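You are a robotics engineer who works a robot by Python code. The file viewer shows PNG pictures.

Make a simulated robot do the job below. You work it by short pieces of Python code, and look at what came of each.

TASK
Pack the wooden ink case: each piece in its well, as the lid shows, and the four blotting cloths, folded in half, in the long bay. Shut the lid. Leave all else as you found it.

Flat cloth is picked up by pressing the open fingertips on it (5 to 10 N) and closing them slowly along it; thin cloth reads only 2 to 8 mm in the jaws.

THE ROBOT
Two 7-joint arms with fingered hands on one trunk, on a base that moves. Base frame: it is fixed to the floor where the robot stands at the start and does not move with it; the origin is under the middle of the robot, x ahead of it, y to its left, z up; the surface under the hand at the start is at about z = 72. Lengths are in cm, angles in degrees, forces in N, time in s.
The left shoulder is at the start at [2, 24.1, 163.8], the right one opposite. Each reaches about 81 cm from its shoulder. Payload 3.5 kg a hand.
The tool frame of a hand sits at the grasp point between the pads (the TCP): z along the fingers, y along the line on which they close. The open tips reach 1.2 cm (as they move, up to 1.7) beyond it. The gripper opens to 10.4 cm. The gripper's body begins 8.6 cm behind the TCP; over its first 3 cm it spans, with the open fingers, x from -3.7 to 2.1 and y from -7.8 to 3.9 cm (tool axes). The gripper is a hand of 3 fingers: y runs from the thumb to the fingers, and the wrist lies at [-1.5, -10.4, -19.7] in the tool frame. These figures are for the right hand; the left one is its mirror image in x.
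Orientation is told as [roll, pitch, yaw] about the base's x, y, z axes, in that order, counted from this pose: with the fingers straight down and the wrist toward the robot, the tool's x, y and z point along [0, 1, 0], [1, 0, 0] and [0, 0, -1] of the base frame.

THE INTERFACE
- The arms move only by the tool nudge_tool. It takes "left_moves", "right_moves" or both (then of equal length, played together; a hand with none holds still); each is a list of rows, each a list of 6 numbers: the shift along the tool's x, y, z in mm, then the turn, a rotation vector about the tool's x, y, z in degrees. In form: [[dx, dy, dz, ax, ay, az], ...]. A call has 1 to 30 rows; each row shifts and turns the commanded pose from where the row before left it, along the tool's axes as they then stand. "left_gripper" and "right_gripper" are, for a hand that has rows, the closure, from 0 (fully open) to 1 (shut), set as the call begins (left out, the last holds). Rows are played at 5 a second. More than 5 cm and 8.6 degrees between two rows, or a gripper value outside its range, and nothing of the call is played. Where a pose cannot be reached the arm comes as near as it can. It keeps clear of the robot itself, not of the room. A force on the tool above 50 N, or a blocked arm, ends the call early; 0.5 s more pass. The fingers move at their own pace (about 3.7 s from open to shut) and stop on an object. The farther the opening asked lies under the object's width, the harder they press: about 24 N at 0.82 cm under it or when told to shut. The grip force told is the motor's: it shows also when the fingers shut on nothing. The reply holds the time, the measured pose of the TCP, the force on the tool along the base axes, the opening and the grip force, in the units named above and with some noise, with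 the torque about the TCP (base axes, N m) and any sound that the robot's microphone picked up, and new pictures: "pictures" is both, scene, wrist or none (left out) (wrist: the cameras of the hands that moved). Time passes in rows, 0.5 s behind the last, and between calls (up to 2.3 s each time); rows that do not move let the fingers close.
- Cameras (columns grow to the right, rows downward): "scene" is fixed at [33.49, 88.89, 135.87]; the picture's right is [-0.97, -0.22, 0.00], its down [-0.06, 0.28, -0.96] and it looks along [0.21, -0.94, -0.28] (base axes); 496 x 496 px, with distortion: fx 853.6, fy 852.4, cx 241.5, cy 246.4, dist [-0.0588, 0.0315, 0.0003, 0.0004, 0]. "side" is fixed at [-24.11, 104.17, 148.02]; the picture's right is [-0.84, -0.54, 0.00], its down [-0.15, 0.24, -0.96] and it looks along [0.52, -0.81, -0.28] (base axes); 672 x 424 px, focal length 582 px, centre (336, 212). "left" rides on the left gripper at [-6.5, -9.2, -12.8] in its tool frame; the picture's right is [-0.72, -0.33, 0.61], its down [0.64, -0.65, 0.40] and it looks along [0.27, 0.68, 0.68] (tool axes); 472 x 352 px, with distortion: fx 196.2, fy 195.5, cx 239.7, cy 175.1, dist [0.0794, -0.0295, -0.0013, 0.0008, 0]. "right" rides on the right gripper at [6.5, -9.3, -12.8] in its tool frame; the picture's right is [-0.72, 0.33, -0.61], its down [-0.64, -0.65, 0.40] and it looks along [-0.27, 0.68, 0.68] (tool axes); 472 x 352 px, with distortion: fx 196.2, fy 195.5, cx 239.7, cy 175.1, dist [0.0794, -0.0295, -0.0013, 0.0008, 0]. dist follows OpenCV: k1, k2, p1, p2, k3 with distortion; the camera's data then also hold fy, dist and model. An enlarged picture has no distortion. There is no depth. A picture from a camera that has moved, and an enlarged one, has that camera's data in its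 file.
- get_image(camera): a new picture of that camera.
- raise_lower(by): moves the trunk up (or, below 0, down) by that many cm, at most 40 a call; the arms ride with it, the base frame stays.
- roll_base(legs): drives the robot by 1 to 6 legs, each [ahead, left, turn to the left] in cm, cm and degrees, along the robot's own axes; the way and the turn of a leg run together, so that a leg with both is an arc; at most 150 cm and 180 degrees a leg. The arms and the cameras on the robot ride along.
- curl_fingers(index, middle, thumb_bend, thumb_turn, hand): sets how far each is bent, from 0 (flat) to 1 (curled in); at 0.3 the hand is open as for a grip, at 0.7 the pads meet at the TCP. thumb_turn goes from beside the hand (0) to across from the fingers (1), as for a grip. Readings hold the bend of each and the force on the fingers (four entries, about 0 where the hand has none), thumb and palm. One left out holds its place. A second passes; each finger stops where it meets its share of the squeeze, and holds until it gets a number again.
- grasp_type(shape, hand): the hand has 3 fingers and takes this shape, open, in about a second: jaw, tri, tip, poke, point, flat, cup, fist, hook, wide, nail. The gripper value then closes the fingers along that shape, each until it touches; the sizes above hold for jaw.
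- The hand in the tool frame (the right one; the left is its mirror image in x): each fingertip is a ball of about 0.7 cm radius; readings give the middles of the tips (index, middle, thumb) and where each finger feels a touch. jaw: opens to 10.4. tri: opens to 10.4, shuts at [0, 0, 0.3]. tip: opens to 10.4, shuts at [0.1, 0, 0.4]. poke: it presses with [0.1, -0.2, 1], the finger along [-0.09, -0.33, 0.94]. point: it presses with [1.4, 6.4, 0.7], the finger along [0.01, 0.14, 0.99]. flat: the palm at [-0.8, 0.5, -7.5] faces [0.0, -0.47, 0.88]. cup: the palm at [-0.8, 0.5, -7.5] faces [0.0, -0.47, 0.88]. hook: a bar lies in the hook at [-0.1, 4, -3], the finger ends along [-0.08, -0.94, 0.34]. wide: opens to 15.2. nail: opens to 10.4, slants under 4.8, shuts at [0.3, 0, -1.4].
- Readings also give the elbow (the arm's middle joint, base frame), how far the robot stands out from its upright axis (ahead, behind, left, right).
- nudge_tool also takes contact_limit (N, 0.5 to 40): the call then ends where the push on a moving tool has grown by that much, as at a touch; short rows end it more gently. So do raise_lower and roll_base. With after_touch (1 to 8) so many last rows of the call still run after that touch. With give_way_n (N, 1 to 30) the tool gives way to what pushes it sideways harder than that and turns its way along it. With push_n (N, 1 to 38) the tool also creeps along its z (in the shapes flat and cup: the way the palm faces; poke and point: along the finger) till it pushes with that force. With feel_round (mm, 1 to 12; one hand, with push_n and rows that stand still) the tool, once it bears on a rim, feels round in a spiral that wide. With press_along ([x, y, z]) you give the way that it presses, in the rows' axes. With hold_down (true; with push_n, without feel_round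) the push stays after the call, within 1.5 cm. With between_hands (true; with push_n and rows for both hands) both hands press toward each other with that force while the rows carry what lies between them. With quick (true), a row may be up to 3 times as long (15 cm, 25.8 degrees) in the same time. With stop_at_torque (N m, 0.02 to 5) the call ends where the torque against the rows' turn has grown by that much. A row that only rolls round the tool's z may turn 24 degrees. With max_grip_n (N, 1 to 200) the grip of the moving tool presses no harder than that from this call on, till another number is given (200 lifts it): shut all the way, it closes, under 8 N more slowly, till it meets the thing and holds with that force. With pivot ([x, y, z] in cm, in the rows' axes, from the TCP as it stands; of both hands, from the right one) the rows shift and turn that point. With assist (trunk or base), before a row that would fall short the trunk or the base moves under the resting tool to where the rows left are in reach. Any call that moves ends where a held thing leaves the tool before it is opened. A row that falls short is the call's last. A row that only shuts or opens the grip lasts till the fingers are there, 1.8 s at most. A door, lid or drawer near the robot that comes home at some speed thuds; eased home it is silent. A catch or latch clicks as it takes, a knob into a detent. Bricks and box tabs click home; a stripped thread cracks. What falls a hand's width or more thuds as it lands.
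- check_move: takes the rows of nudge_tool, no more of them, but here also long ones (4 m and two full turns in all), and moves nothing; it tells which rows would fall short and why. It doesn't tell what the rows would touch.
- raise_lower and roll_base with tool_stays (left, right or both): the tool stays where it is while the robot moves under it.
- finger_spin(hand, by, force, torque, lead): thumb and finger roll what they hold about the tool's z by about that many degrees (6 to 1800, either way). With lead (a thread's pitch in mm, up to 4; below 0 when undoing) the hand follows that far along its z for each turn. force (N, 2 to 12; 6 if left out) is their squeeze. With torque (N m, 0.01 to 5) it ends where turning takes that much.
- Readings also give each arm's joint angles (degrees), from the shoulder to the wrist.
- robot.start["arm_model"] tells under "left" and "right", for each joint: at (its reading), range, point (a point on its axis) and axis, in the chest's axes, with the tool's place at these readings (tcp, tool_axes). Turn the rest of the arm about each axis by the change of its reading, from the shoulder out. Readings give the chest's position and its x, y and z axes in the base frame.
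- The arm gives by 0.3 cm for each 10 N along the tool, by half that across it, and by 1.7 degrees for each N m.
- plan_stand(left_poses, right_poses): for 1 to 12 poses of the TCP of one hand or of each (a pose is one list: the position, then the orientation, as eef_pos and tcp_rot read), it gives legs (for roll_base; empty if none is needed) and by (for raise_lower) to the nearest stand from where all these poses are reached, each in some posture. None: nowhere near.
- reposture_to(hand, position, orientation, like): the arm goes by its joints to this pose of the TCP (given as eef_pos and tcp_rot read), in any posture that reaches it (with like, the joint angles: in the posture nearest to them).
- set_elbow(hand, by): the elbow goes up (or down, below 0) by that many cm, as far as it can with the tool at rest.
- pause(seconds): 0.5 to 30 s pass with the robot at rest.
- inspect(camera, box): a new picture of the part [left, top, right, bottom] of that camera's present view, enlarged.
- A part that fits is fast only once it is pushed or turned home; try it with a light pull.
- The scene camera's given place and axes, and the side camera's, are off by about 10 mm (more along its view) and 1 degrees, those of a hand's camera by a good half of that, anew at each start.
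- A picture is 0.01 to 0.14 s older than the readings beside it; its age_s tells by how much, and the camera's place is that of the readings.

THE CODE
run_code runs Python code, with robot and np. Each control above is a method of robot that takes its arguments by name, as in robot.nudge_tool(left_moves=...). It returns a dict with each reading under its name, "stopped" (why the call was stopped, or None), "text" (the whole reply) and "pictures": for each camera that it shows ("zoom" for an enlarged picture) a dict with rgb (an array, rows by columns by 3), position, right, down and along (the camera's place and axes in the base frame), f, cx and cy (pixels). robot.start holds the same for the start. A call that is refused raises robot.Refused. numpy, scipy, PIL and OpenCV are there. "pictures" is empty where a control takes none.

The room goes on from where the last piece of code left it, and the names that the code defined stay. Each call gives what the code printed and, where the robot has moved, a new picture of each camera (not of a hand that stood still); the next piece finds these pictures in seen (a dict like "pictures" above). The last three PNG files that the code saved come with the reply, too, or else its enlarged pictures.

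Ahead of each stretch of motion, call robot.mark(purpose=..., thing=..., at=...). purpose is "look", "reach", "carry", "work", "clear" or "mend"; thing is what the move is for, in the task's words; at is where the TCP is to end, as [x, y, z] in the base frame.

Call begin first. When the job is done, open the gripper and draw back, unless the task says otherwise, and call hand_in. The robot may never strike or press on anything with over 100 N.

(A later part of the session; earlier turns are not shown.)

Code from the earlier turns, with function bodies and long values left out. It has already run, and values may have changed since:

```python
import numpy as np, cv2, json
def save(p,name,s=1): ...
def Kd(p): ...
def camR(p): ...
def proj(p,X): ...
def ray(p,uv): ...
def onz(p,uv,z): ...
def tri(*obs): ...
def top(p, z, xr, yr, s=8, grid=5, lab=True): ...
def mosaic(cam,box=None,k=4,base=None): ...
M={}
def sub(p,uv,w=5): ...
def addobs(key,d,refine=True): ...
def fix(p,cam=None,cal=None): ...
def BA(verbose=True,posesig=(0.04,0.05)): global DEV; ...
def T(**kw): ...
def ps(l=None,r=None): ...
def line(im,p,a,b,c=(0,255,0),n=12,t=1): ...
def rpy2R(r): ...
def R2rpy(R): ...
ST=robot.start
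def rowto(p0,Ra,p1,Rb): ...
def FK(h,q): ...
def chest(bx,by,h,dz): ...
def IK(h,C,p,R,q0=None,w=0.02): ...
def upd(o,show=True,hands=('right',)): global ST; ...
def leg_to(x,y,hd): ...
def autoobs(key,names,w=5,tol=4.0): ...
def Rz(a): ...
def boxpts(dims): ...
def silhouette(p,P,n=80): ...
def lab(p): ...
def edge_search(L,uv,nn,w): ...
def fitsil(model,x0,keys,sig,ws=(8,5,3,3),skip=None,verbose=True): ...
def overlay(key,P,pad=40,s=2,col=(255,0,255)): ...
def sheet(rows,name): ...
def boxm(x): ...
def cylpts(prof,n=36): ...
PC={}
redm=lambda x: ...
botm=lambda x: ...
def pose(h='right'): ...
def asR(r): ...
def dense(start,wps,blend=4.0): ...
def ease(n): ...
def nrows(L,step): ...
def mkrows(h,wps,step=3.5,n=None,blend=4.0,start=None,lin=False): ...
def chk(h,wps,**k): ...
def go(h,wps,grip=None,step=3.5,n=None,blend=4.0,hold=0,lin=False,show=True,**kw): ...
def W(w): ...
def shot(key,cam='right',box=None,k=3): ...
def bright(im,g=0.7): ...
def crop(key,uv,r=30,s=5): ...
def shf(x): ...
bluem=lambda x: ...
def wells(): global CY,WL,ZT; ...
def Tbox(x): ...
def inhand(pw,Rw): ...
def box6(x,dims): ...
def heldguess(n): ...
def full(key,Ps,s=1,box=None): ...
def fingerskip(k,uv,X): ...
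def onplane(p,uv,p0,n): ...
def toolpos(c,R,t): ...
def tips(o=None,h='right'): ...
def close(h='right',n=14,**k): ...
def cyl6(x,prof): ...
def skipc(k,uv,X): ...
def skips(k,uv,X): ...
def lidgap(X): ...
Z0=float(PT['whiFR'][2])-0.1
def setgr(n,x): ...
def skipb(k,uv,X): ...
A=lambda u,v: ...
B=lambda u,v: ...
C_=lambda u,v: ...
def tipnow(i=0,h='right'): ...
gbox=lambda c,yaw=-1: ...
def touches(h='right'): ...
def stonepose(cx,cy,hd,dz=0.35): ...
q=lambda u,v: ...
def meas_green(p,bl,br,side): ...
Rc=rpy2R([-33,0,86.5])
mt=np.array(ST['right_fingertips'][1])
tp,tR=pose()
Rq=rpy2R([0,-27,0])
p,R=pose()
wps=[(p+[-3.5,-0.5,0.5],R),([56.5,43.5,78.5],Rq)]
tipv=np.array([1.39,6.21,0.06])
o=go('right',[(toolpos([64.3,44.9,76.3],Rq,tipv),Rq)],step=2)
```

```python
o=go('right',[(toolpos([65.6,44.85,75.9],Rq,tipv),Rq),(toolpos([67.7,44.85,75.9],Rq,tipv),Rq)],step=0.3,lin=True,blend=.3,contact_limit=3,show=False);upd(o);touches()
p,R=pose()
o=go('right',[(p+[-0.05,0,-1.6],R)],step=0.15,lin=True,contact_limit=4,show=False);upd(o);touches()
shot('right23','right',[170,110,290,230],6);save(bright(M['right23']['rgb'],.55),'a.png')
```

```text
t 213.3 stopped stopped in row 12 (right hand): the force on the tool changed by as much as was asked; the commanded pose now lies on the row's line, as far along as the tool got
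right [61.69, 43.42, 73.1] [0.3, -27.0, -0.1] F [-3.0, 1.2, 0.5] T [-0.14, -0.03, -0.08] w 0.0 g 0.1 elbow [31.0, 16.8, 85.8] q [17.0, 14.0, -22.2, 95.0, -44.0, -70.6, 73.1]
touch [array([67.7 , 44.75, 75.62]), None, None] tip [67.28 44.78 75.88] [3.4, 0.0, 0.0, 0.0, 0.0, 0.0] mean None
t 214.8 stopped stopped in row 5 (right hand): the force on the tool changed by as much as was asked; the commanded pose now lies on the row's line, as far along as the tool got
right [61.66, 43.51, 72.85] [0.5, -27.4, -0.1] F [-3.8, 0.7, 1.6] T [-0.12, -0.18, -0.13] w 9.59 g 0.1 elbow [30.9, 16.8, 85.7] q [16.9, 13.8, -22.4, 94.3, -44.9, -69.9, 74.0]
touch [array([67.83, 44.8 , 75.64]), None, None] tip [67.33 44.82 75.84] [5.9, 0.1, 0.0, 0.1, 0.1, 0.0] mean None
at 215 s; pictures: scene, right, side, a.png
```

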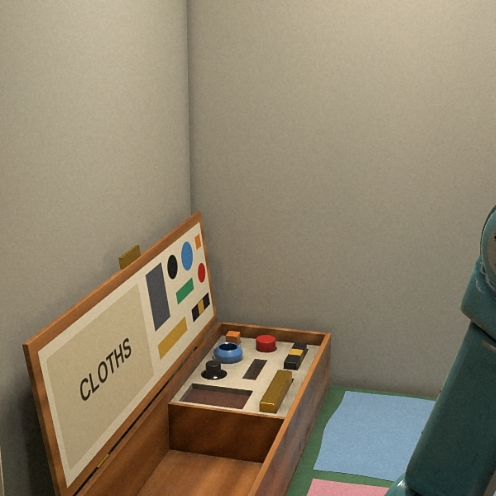

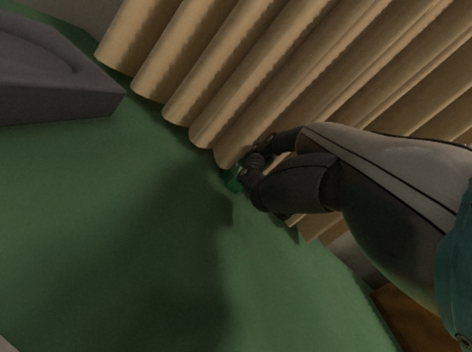

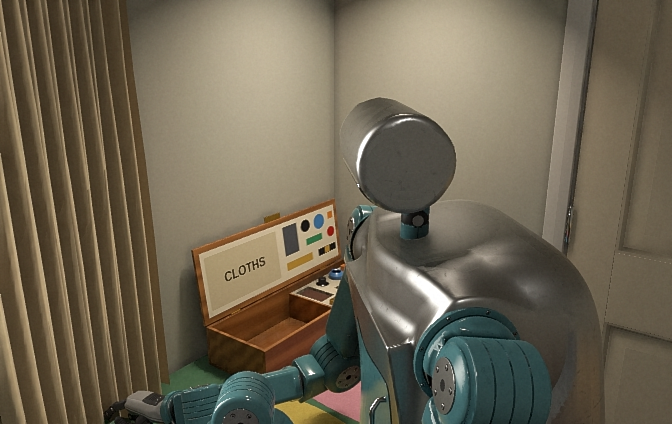

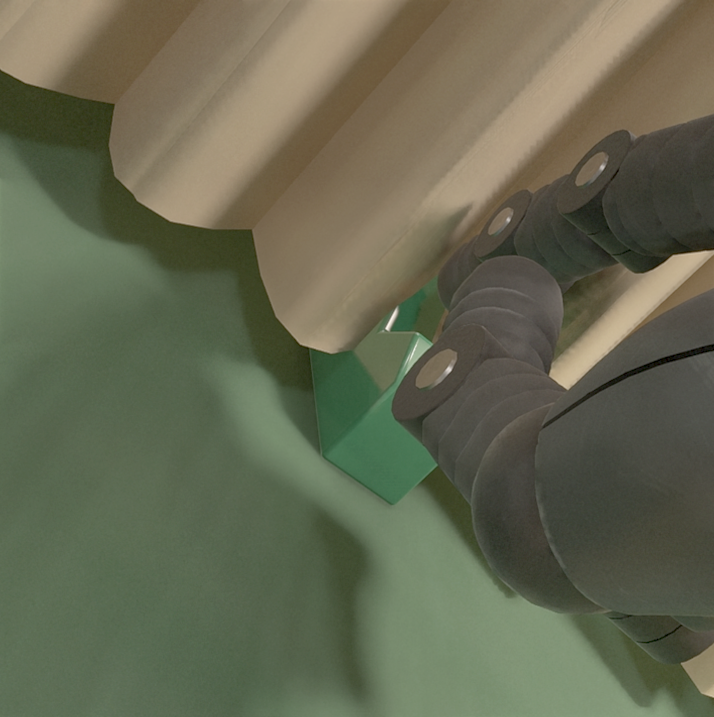

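```python
p,R=pose()
o=robot.nudge_tool(right_moves=[rowto(p,R,p+[-0.55,0,0],R)]);upd(o);touches()
p,R=pose()
o=go('right',[(p+[0,0,-1.7],R)],step=0.17,lin=True,contact_limit=4,show=False);upd(o);touches()
shot('right23','right',[170,110,290,230],6);save(bright(M['right23']['rgb'],.55),'a.png')
```

```text
t 215.6 stopped None
right [61.21, 43.45, 72.81] [0.4, -27.1, -0.1] F [0.2, 0.9, 0.4] T [-0.11, 0.03, -0.11] w 0.0 g 0.0 elbow [30.6, 16.7, 85.7] q [16.3, 13.6, -22.5, 95.1, -45.0, -70.4, 73.7]
touch [] tip [66.97 44.89 75.86] [0.0, 0.1, 0.1, 0.0, 0.0, 0.0] mean None
t 217.3 stopped stopped in row 6 (right hand): the force on the tool changed by as much as was asked; the commanded pose now lies on the row's line, as far along as the tool got
right [61.18, 43.49, 72.39] [0.6, -27.6, -0.1] F [-0.2, 1.3, 2.4] T [-0.12, -0.1, -0.18] w 0.0 g 0.0 elbow [30.4, 16.7, 85.6] q [16.1, 13.4, -22.6, 94.1, -46.0, -69.5, 75.0]
touch [array([66.87, 44.91, 74.84]), None, None] tip [66.73 44.9  75.29] [2.0, 0.0, 0.0, 0.0, 0.0, 0.1] mean None
at 217 s; pictures: scene, right, side, a.png
```

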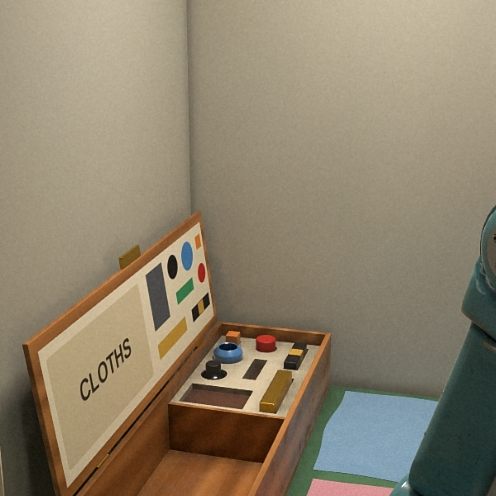

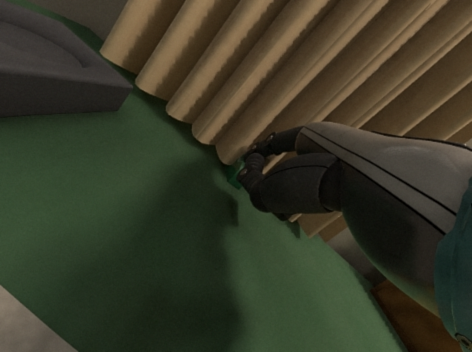

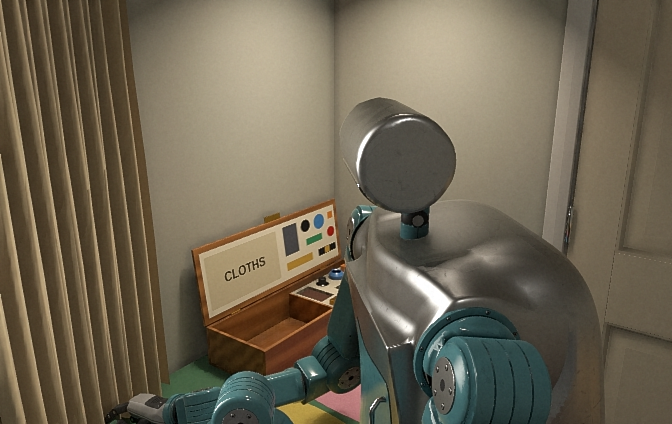

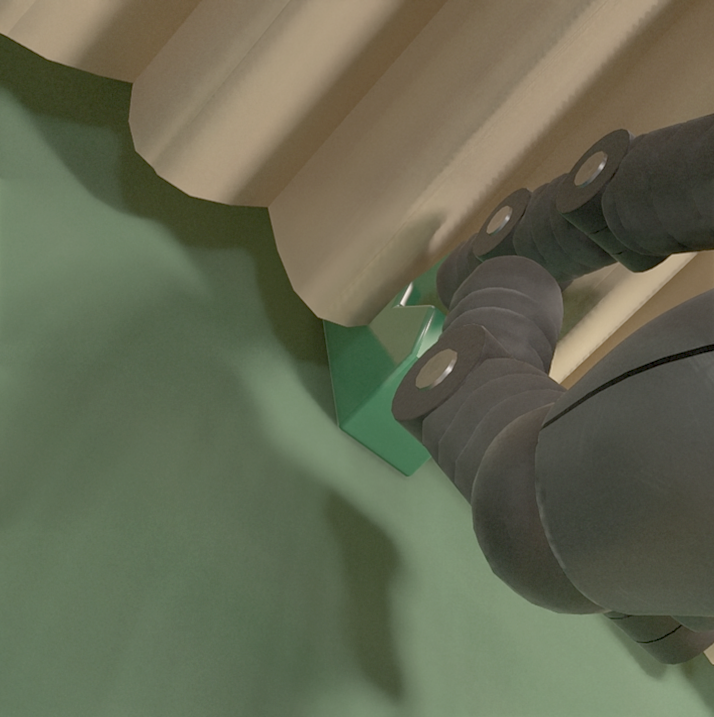

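```python
robot.mark(purpose='work',thing='green brush rest',at=[60.5,43.5,72.0])
p,R=pose();dn=(R.T@[0,0,-1]).tolist()
def greenpose(key,bl,br):
    p_=fix(M[key]);a=onz(p_,sub(M[key],bl,4),Z0+.05);b=onz(p_,sub(M[key],br,4),Z0+.05);print('BL',a,'BR',b,'heading %.1f'%np.degrees(np.arctan2(-(a-b)[0],(a-b)[1])));return a,b
greenpose('right23',(339,427),(409,476))
o=robot.nudge_tool(right_moves=[[0]*6]*7+[rowto(p,R,p+[-0.1,0,0],R)]*7,push_n=9,press_along=dn);upd(o);touches()
shot('right23','right',[170,110,290,230],6);save(bright(M['right23']['rgb'],.55),'a.png')
save(top(fix(M['right23']),72.1,(63,69),(41,48),80,grid=1),'c.png')
```

```text
BL [65.3  45.02 72.1 ] BR [65.63 43.36 72.1 ] heading 11.5
t 220.6 stopped None
right [60.67, 43.48, 71.96] [0.8, -28.2, -0.3] F [1.8, 0.6, 9.2] T [0.0, -0.38, -0.15] w 0.0 g 0.0 elbow [30.0, 16.6, 85.5] q [15.4, 12.9, -23.0, 93.6, -47.7, -69.1, 76.5]
touch [array([66.55, 44.82, 74.77]), None, None] tip [66.4  44.81 75.17] [7.6, 0.0, 0.0, 0.0, 0.1, 0.1] mean None
at 221 s; pictures: scene, right, side, a.png, c.png
```

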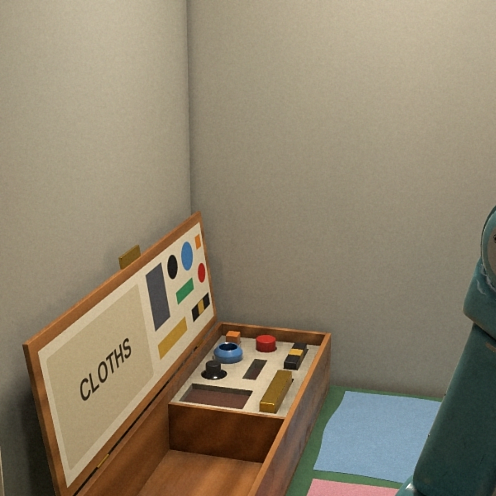

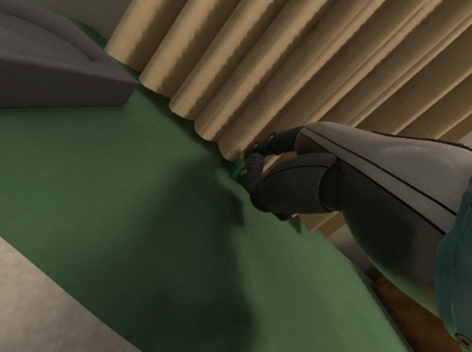

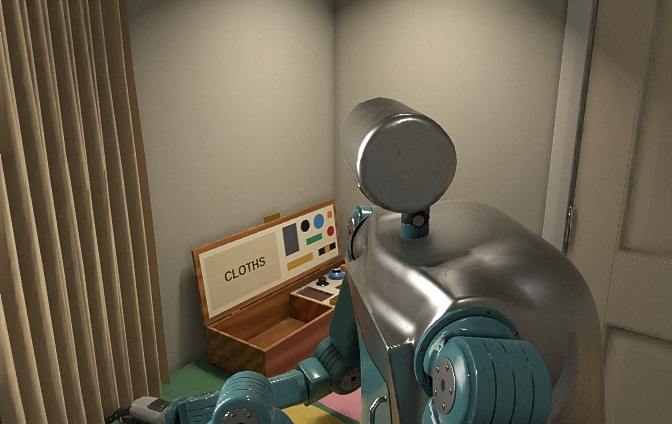

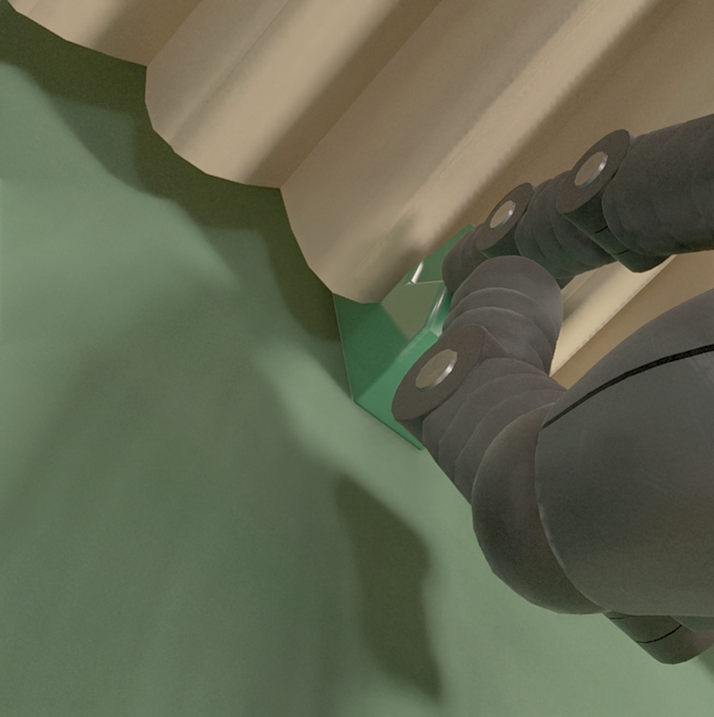

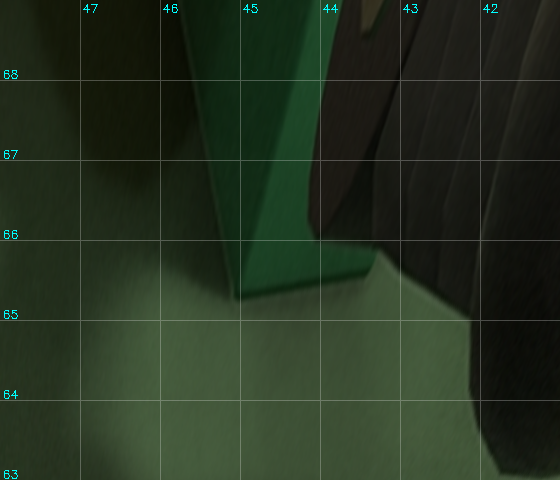

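```python
robot.mark(purpose='work',thing='curtain, to uncover the green brush rest',at=toolpos([67.8,54.5,79],Rq,tipv).tolist())
o=go('right',[(toolpos([66.5,44.85,76.6],Rq,tipv),Rq),(toolpos([66.9,44.9,79],Rq,tipv),Rq)],step=1.0,blend=.5,show=False);upd(o);touches()
p,R=pose()
o=go('right',[(p+[0.9,9.8,0],R)],step=0.5,lin=True,contact_limit=9,show=False);upd(o);touches()
shot('right24','right',[100,60,400,352],3.5);save(bright(M['right24']['rgb'],.6),'a.png')
save(np.vstack([top(fix(M['right24']),z_,(62,75),(38,70),35,grid=1) for z_ in (72.1,73.2)]),'c.png')
```

```text
t 222.3 stopped None
right [61.23, 43.54, 75.73] [-0.4, -25.8, 0.1] F [-0.1, 1.1, 0.2] T [-0.13, 0.0, -0.16] w 0.0 g 0.0 elbow [30.9, 17.2, 85.7] q [17.4, 13.1, -20.8, 100.4, -41.9, -74.6, 66.7]
touch [] tip [66.95 44.95 78.53] [0.0, 0.0, 0.1, 0.1, 0.1, 0.0] mean None
t 224.0 stopped stopped in row 6 (right hand): the force on the tool changed by as much as was asked; the commanded pose now lies on the row's line, as far along as the tool got
right [61.38, 44.93, 75.83] [-0.3, -25.9, -1.2] F [-2.8, -5.2, 0.6] T [0.04, -0.16, -0.44] w 9.59 g 0.0 elbow [31.8, 18.6, 86.1] q [20.7, 12.5, -23.5, 97.1, -42.4, -76.9, 69.1]
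touch [array([67.45, 46.15, 78.34]), None, None] tip [66.87 45.96 78.46] [21.5, 0.0, 0.0, 0.0, 0.1, 0.0] mean None
at 224 s; pictures: scene, right, side, a.png, c.png
```

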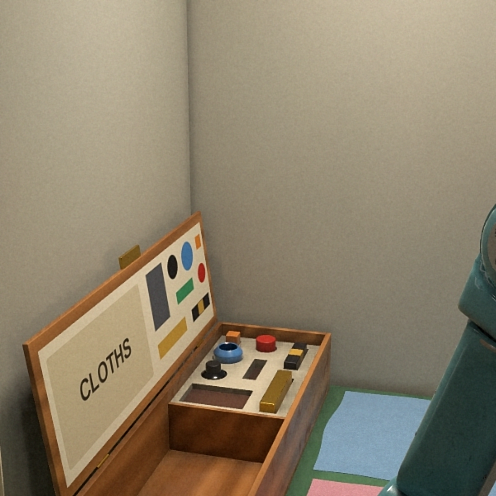

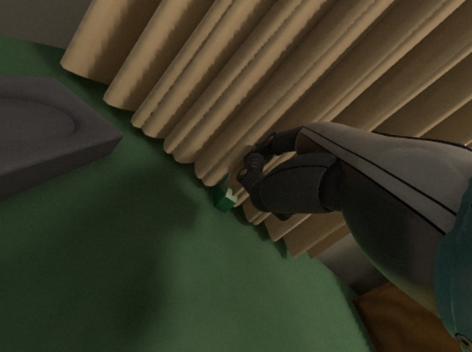

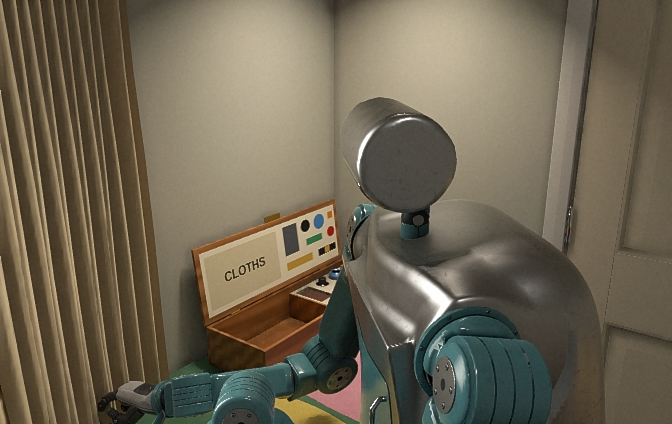

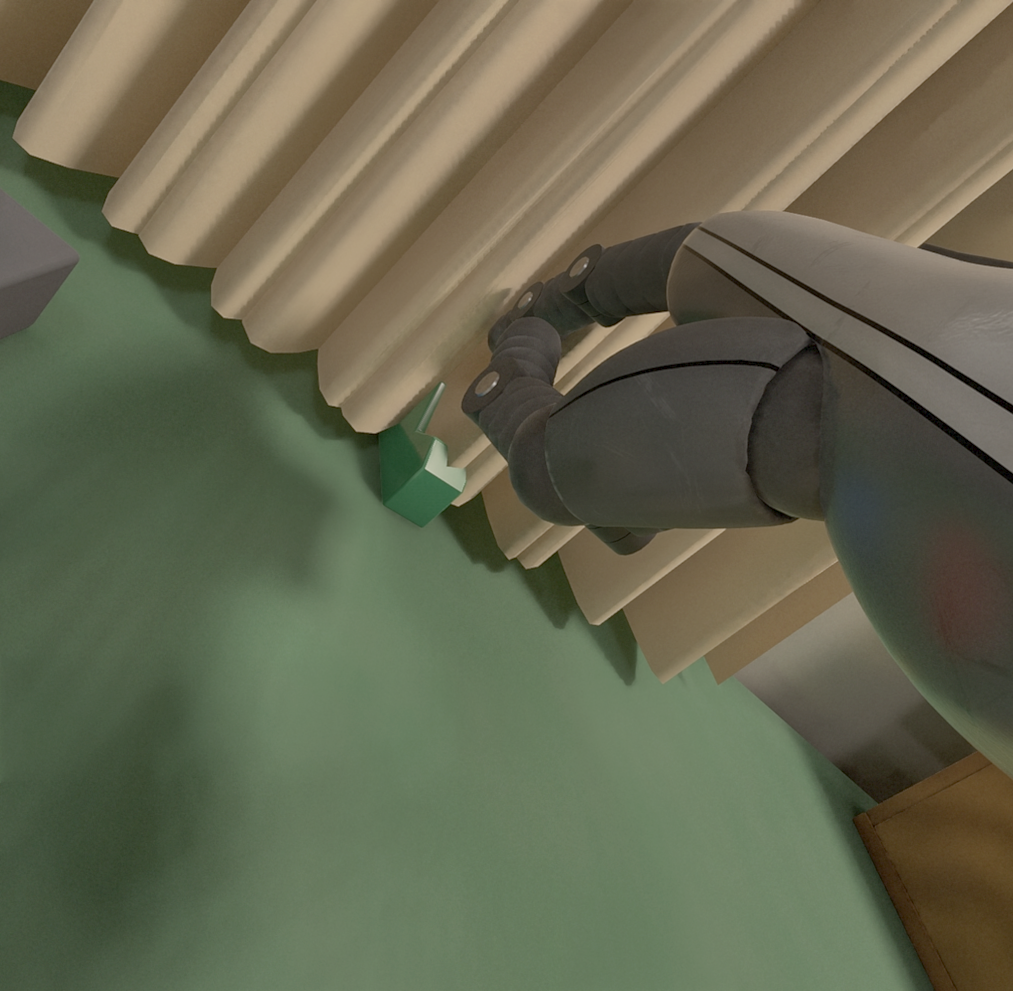

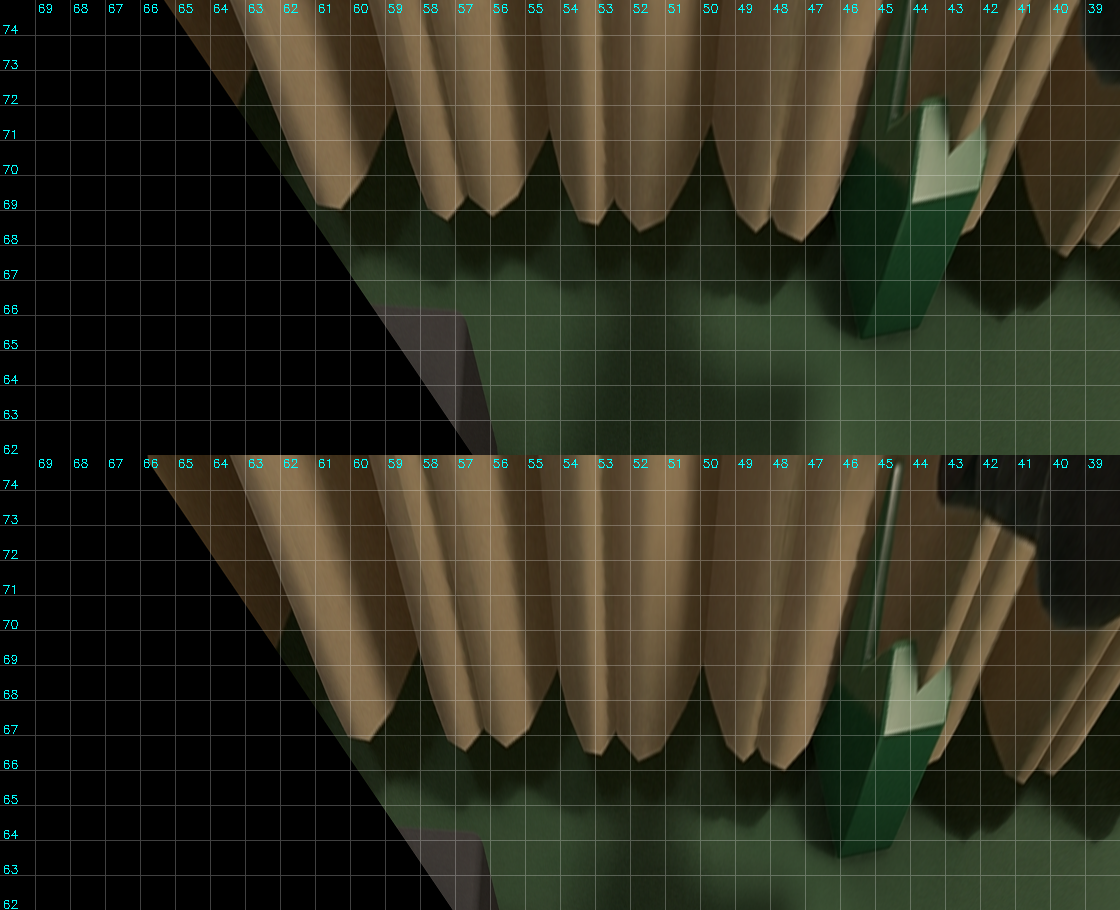

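```python
import inspect as _i
p=robot.get_image(camera='right')['pictures']['right']; save(p,'a.png',2)
p=robot.get_image(camera='side')['pictures']['side']; save(p,'b.png',1.5)
p=robot.get_image(camera='left')['pictures']['left']; save(p,'c.png',2)
```

```text
at 224 s; pictures: a.png, b.png, c.png
```

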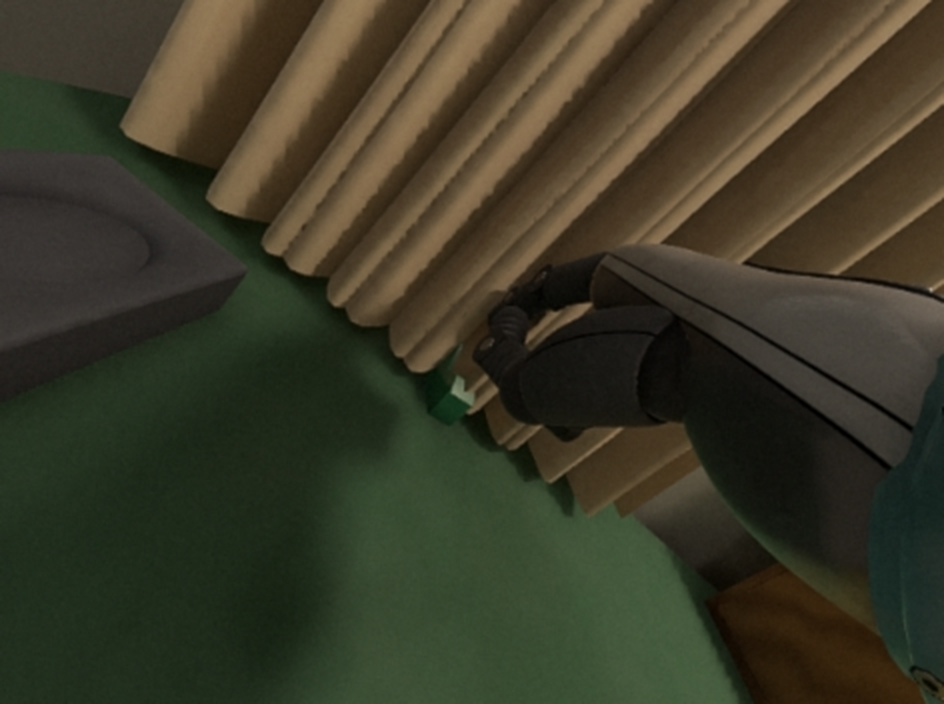

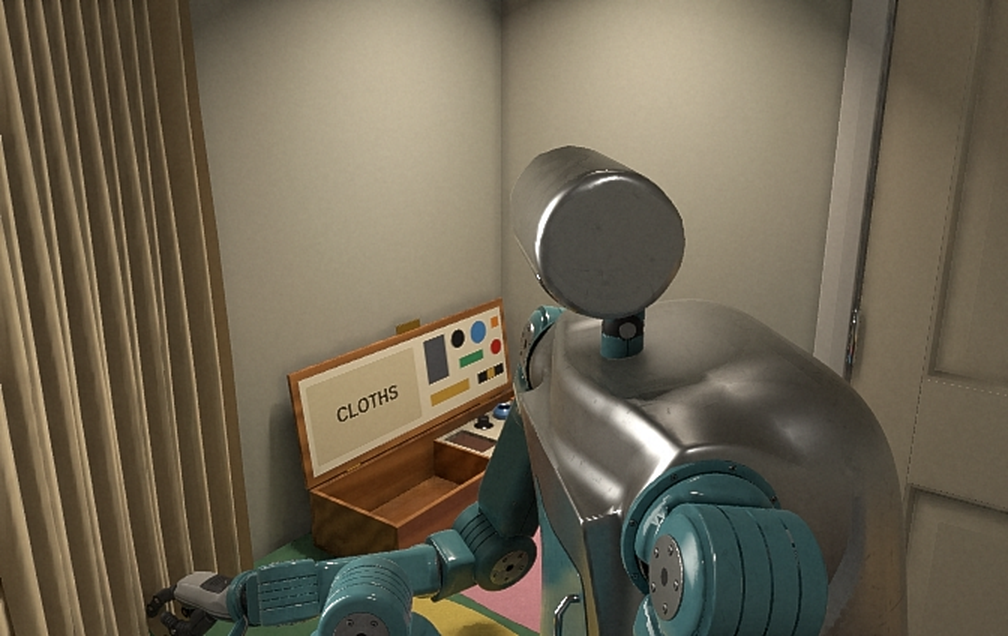

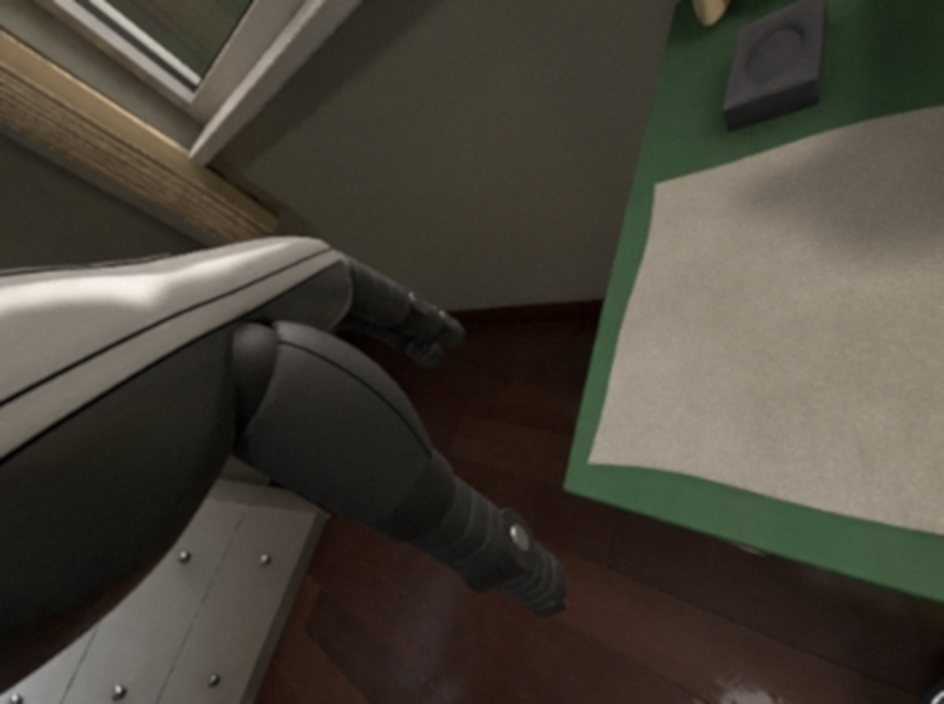

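```python
shot('right25','right',[170,130,300,260],5)
save(bright(M['right25']['rgb']),'a.png',1.3)
print(M['right25']['rgb'].shape)
shot('scene25','scene')
save(bright(M['scene25']['rgb']),'b.png',0.6)
```

```text
(646, 644, 3)
at 224 s; pictures: a.png, b.png
```

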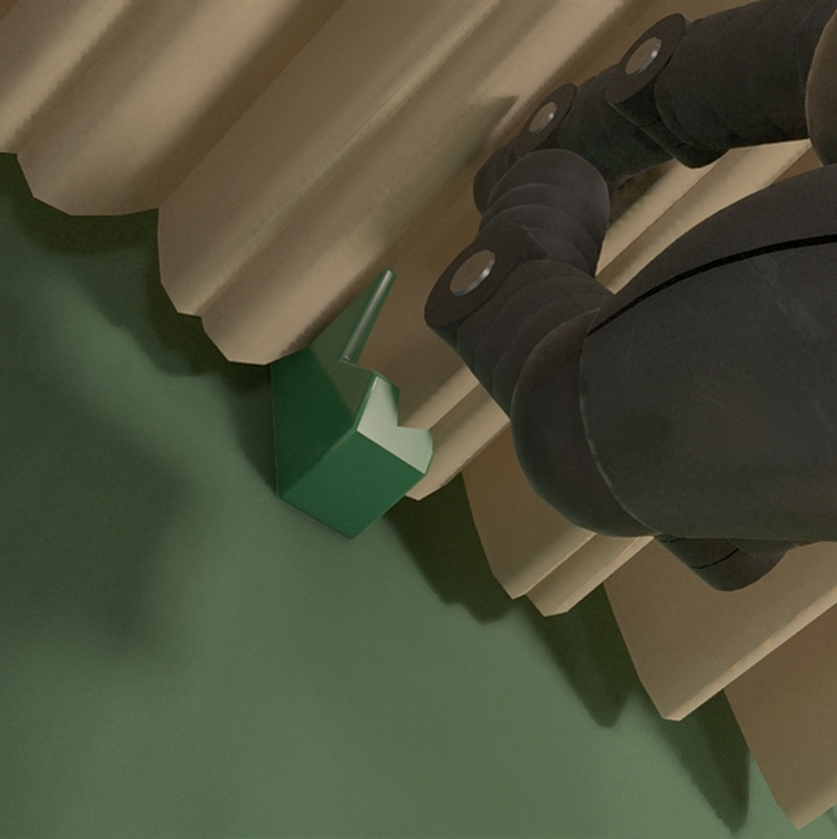

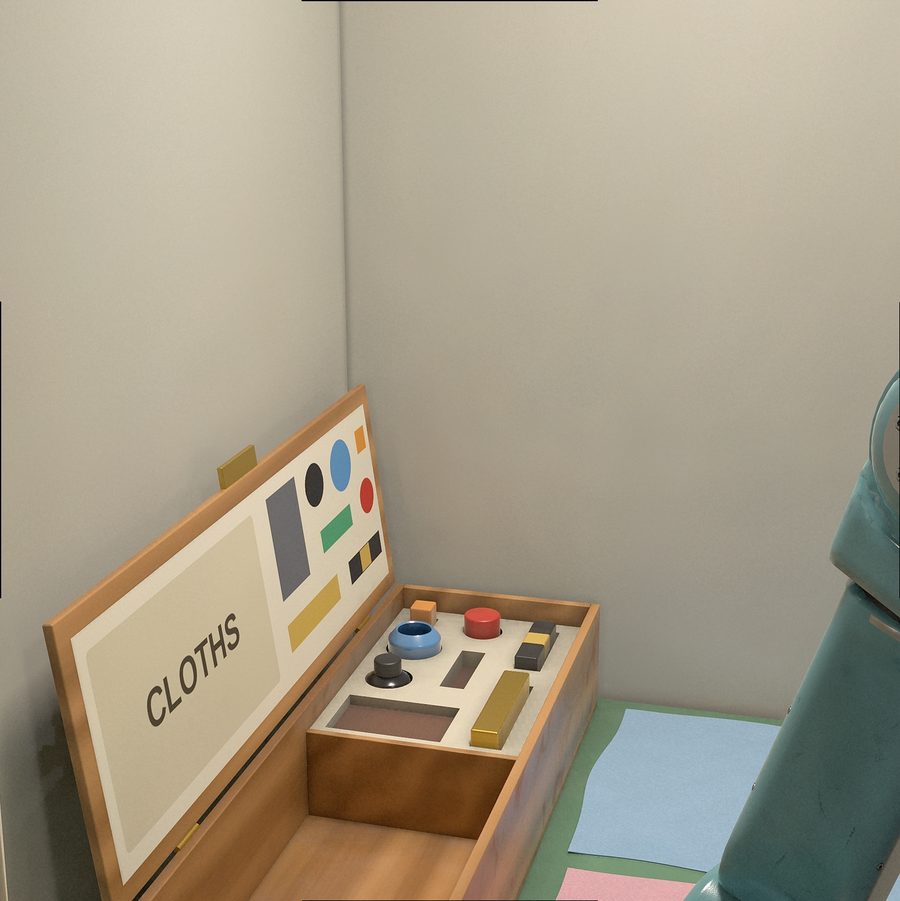

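```python
a,b=greenpose('right25',(278/1.3,497/1.3),(352/1.3,540/1.3))
p_=fix(M['right25'])
print('left side far', onz(p_,(272/1.3,368/1.3),Z0+.05))
for nm,uv in [('47.7',(232,360)),('48.8',(180,313)),('44',(420,498)),('41',(515,598)),('40',(550,615)),('36',(672,720)),('32',(800,830)),('g1',(460,470)),('g2',(605,585))]:
    print(nm,onz(p_,(uv[0]/1.3,uv[1]/1.3),73.15).round(2))
```

```text
BL [65.29 45.4  72.1 ] BR [65.67 43.75 72.1 ] heading 13.0
left side far [69.03 46.18 72.1 ]
47.7 [66.22 47.51 73.15]
48.8 [66.38 48.7  73.15]
44 [66.57 43.07 73.15]
41 [65.81 40.63 73.15]
40 [66.15 39.67 73.15]
36 [65.88 36.27 73.15]
32 [65.59 32.46 73.15]
g1 [68.63 42.02 73.15]
g2 [68.77 37.72 73.15]
at 224 s; pictures: none, as the robot has not moved
```

```python
p0,Rc=pose('right')
Rg=rpy2R([-45,0,95])
pre=np.array([60.5,44.2,76.5])
wps=[(p0+[-0.8,-0.15,0.1],Rc),(p0+[-4,-0.3,2.0],Rc)]
chk('right',wps+[(pre+[-2,0,3],rpy2R([-25,-12,48])),(pre,Rg),(np.array([65.9,44.6,72.95]),Rg)])
robot.mark(purpose='clear',thing='curtain',at=[float(v) for v in wps[-1][0]])
o=go('right',wps,step=1.2,blend=0.5)
o=robot.grasp_type(shape='tip',hand='right');upd(o);tips()
```

```text
20 every row is in reach
right fingertips at the last pose, as now bent (base frame): [[64.4, 50.9, 72.0], [62.7, 43.9, 77.6], [62.5, 47.6, 73.5]]
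t 225.6 stopped None
right [57.4, 44.79, 77.74] [-0.3, -25.7, 0.0] F [0.4, 0.7, 0.8] T [-0.12, 0.13, -0.1] w 0.0 g 0.0 elbow [29.8, 17.7, 85.5] q [16.6, 11.4, -25.3, 106.5, -44.5, -81.9, 65.7]
t 226.5 stopped None
right [57.42, 44.76, 77.72] [-0.3, -25.7, 0.0] F [0.4, 0.5, 0.9] T [-0.1, 0.13, -0.08] w 10.0 g 0.2 elbow [29.8, 17.7, 85.5] q [16.6, 11.4, -25.3, 106.5, -44.5, -81.9, 65.7]
[[0.16, 5.88, 0.2], [-0.94, -0.42, -4.82], [0.14, -5.48, 0.32]] [0.0, 0.0, 0.1, 0.0, 0.0, 0.1] None [0.3, 0.94, 0.32, 0.96]
at 226 s; pictures: scene, right, side
```

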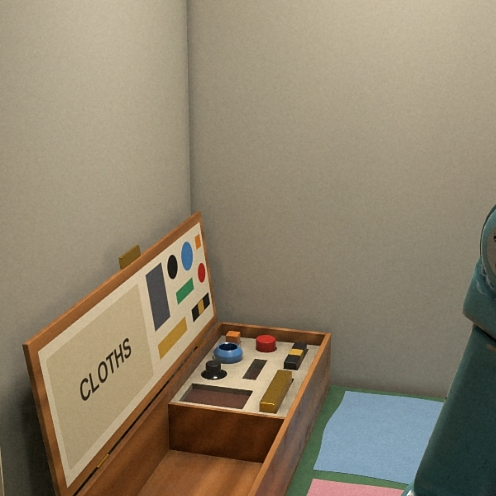

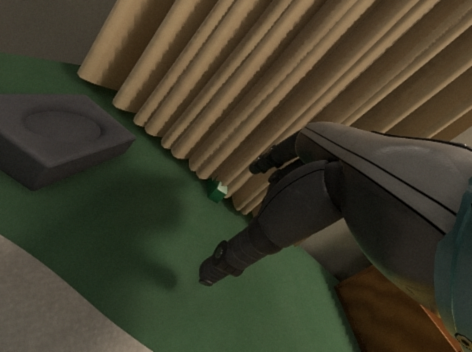

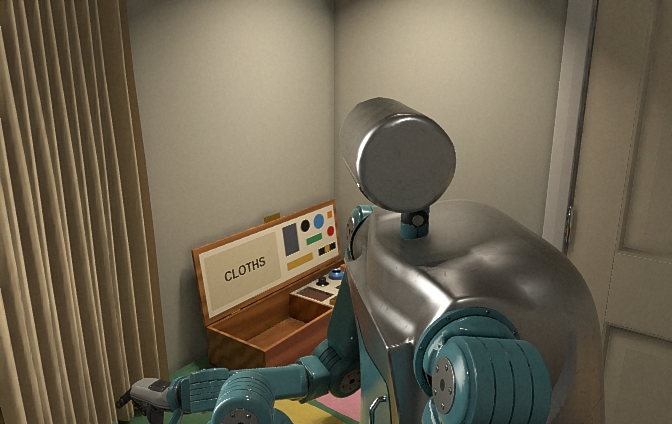

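```python
shot('right26','right',[165,140,265,235],6)
save(bright(M['right26']['rgb']),'a.png',1.5)
print(M['right26']['rgb'].shape, pose('right')[0])
```

```text
(568, 595, 3) [57.42 44.76 77.72]
at 226 s; pictures: a.png
```

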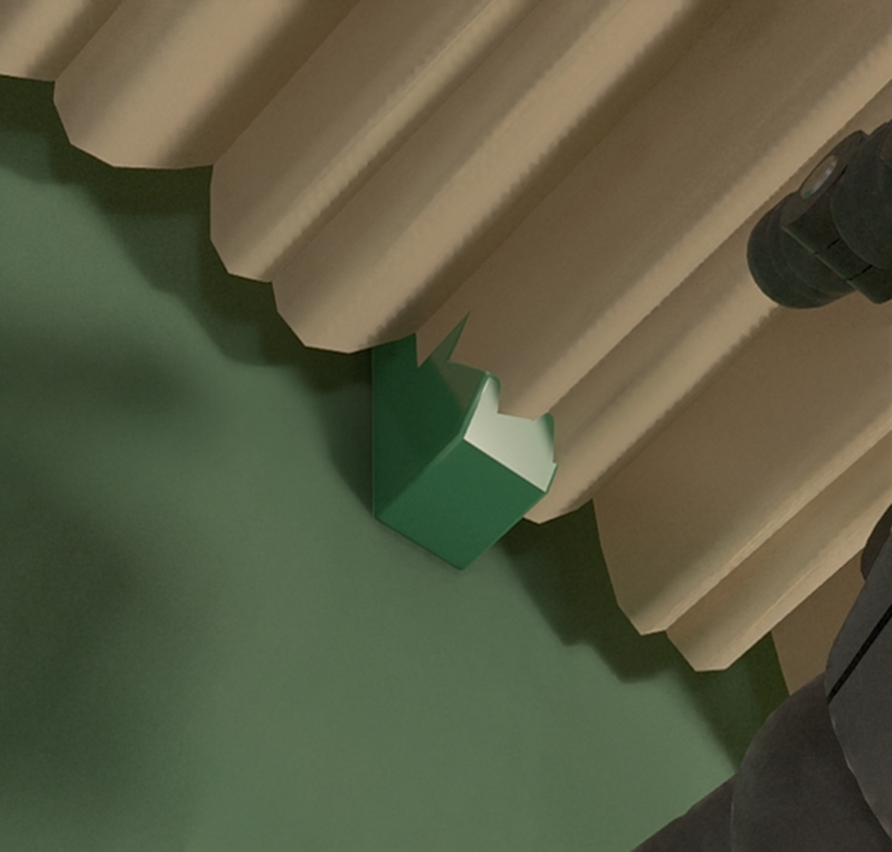

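```python
k=1.5
a,b=greenpose('right26',(375/k,516/k),(462/k,571/k))
p_=fix(M['right26'])
print('left side far', onz(p_,(372/k,350/k),Z0+.05))
for nm,uv in [('47.7a',(305,346)),('47.7b',(350,353)),('48.8a',(228,273)),('48.8b',(272,282)),('44a',(540,522)),('44b',(592,500)),('41a',(640,633)),('41b',(666,630)),('40a',(696,671)),('40b',(728,669))]:
    print(nm,onz(p_,(uv[0]/k,uv[1]/k),73.15).round(2))
print(T(right25=(420/1.3,498/1.3),right26=(540/k,522/k)), T(right25=(515/1.3,598/1.3),right26=(640/k,633/k)),T(right25=(232/1.3,360/1.3),right26=(305/k,346/k)))
im=top(p_,73.15,(62,71),(37,52),s=50,grid=1);save(bright(im),'a.png')
```

```text
BL [65.27 45.55 72.1 ] BR [65.67 43.87 72.1 ] heading 13.4
left side far [69.58 46.53 72.1 ]
47.7a [66.1  47.93 73.15]
47.7b [66.86 47.25 73.15]
48.8a [66.36 49.44 73.15]
48.8b [67.04 48.81 73.15]
44a [66.51 43.3  73.15]
44b [68.34 42.33 73.15]
41a [65.73 41.11 73.15]
41b [66.37 40.56 73.15]
40a [65.93 39.89 73.15]
40b [66.69 39.16 73.15]
(array([64.58, 43.97, 74.15]), array([0.02, 0.02])) (array([62.71, 42.49, 74.77]), array([0.03, 0.03])) (array([60.99, 48.73, 75.83]), array([0.04, 0.04]))
at 226 s; pictures: a.png
```

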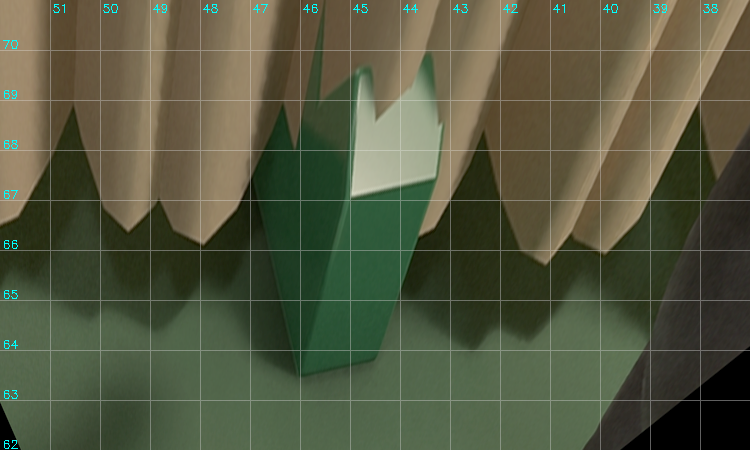

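```python
Rg=rpy2R([-45,0,95])
pre=np.array([63.0,44.4,73.5])
robot.mark(purpose='reach',thing='green brush rest',at=[66.1,44.65,72.9])
o=go('right',[(np.array([59.0,44.4,77.5]),rpy2R([-33,-9,65])),(pre,Rg)],grip=W(2.4),n=16)
tips();print(tipnow(0),tipnow(2))
shot('right27','right',[170,90,330,230],4)
save(bright(M['right27']['rgb']),'a.png',1.4)
```

```text
t 230.2 stopped None
right [63.04, 44.42, 73.51] [-45.2, 0.1, 95.2] F [-0.7, 1.6, 0.9] T [-0.32, -0.05, -0.18] w 2.24 g 0.1 elbow [43.9, 7.0, 96.3] q [31.1, 51.1, -48.7, 98.9, 6.3, -33.0, -4.3]
[[-0.02, 1.94, 0.37], [-0.94, -0.4, -4.69], [0.07, -1.96, 0.29]] [0.0, 0.0, 0.0, 0.0, 0.1, 0.0] None [0.6, 0.93, 0.61, 1.0]
[63.14 46.38 73.26] [63.37 42.48 73.26]
at 230 s; pictures: scene, right, side, a.png
```

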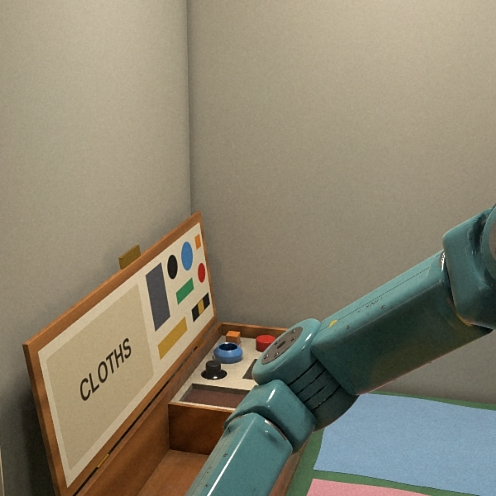

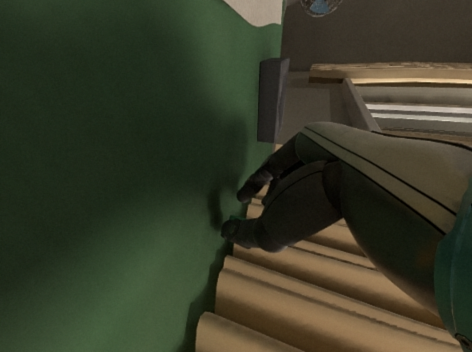

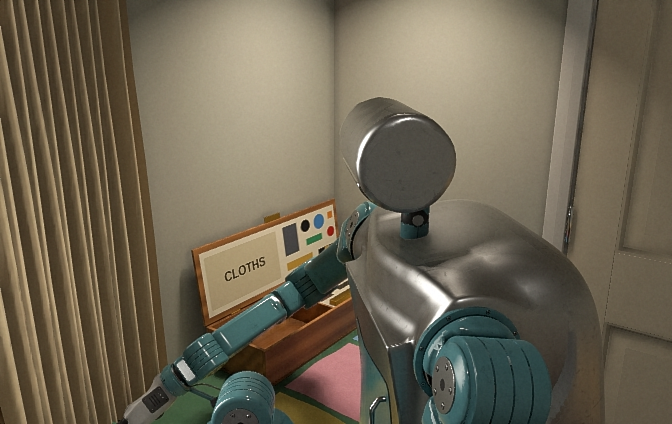

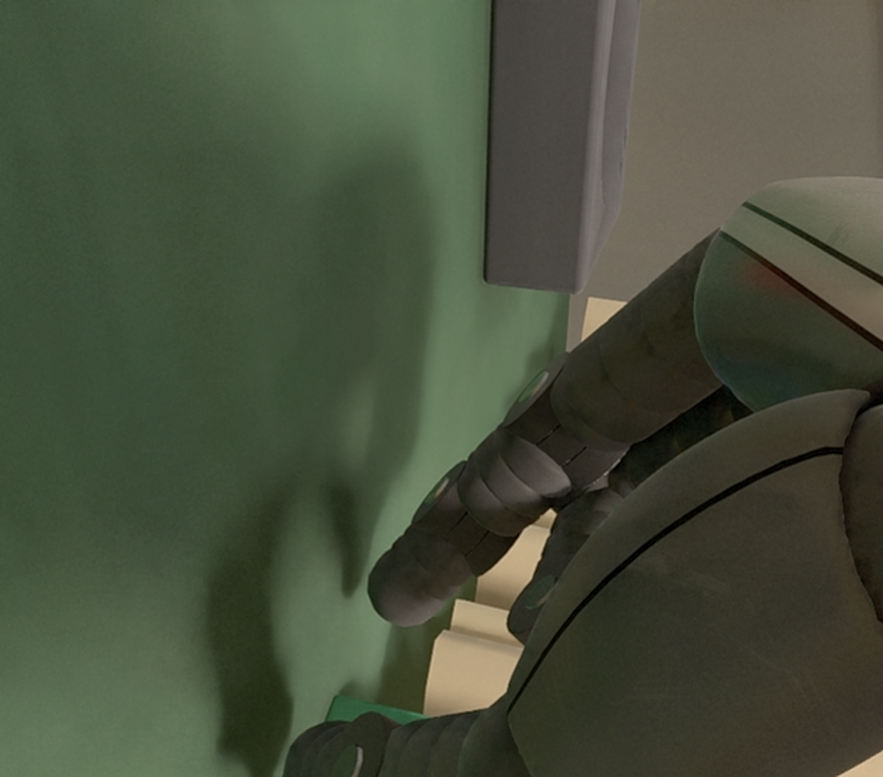

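```python
p0,Rc=pose('right')
o=go('right',[(p0+[1.3,0.18,-0.55],Rc),(p0+[2.85,0.2,-0.58],Rc)],step=0.4,lin=True,blend=0.5,contact_limit=3.5)
tips();print(tipnow(0),tipnow(2))
shot('right28','right',[190,170,290,270],6)
save(bright(M['right28']['rgb']),'a.png',1.4)
```

```text
t 232.5 stopped stopped in row 8 (right hand): the force on the tool changed by as much as was asked; the commanded pose now lies on the row's line, as far along as the tool got
right [65.49, 44.67, 73.03] [-45.2, 0.2, 95.1] F [-1.3, 2.2, 3.1] T [-0.41, 0.02, -0.23] w 2.62 g 0.1 elbow [44.59, 8.1, 96.59] q [34.9, 50.4, -50.6, 92.7, 10.0, -29.3, -6.9]
time: 232.5
left_eef_pos: [23.99, 67.01, 87.61]
left_tcp_rot: [-0.1, 0.1, 42.2]
left_ft_force: [0.3, -0.3, -0.2]
left_ft_torque: [0.02, 0.01, 0.06]
left_gripper_width: 10.37
left_grip_force: 0.1
left_shape: jaw
left_bend: [0.3, 0.3, 0.3, 0.97]
left_finger forces: [0.0, 0.0, 0.0, 0.0, 0.0, 0.1]
left_fingertips: [[-0.65, 5.77, 0.31], [1.07, 5.94, 0.38], [0.03, -5.95, 0.23]]
left_joint angles: [19.1, -8.1, -21.9, 134.6, -17.9, -109.9, 10.0]
left_elbow: [-1.1, 53.8, 85.9]
right_eef_pos: [65.49, 44.67, 73.03]
right_tcp_rot: [-45.2, 0.2, 95.1]
right_ft_force: [-1.3, 2.2, 3.1]
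right_ft_torque: [-0.41, 0.02, -0.23]
right_gripper_width: 2.62
right_grip_force: 0.1
right_shape: tip
right_bend: [0.61, 0.93, 0.6, 1.0]
right_finger forces: [0.4, 0.0, 0.0, 0.1, 3.7, 0.1]
right_fingertips: [[0.06, 1.92, 0.27], [-0.94, -0.4, -4.69], [-0.05, -1.9, 0.27]]
right_touch: [[0.26, 2.18, 1.13], -, [-0.14, -2.32, 0.55]]
right_joint angles: [34.9, 50.4, -50.6, 92.7, 10.0, -29.3, -6.9]
right_elbow: [44.59, 8.1, 96.59]
right joints allow a turn about the tool's z of: [60.0, -220.0]
trunk travel left (down, up): [-24.6, 50.8]
robot x, y, heading: [-0.19, 29.49, 42.3]
stands out: [61.0, 24.0, 30.0, 54.0]
chest position: [4.54, 33.72, 115.17]
chest axes: [[0.7291, 0.6617, -0.1749], [-0.6721, 0.7405, -0.0002], [0.1293, 0.1177, 0.9846]]
stopped in row 8 (right hand): the force on the tool changed by as much as was asked; the commanded pose now lies on the row's line, as far along as the tool got
[[0.06, 1.92, 0.27], [-0.94, -0.4, -4.69], [-0.05, -1.9, 0.27]] [0.4, 0.0, 0.0, 0.1, 3.7, 0.1] [[0.26, 2.18, 1.13], None, [-0.14, -2.32, 0.55]] [0.61, 0.93, 0.6, 1.0]
[65.47 46.59 72.79] [65.88 42.8  72.88]
at 233 s; pictures: scene, right, side, a.png
```

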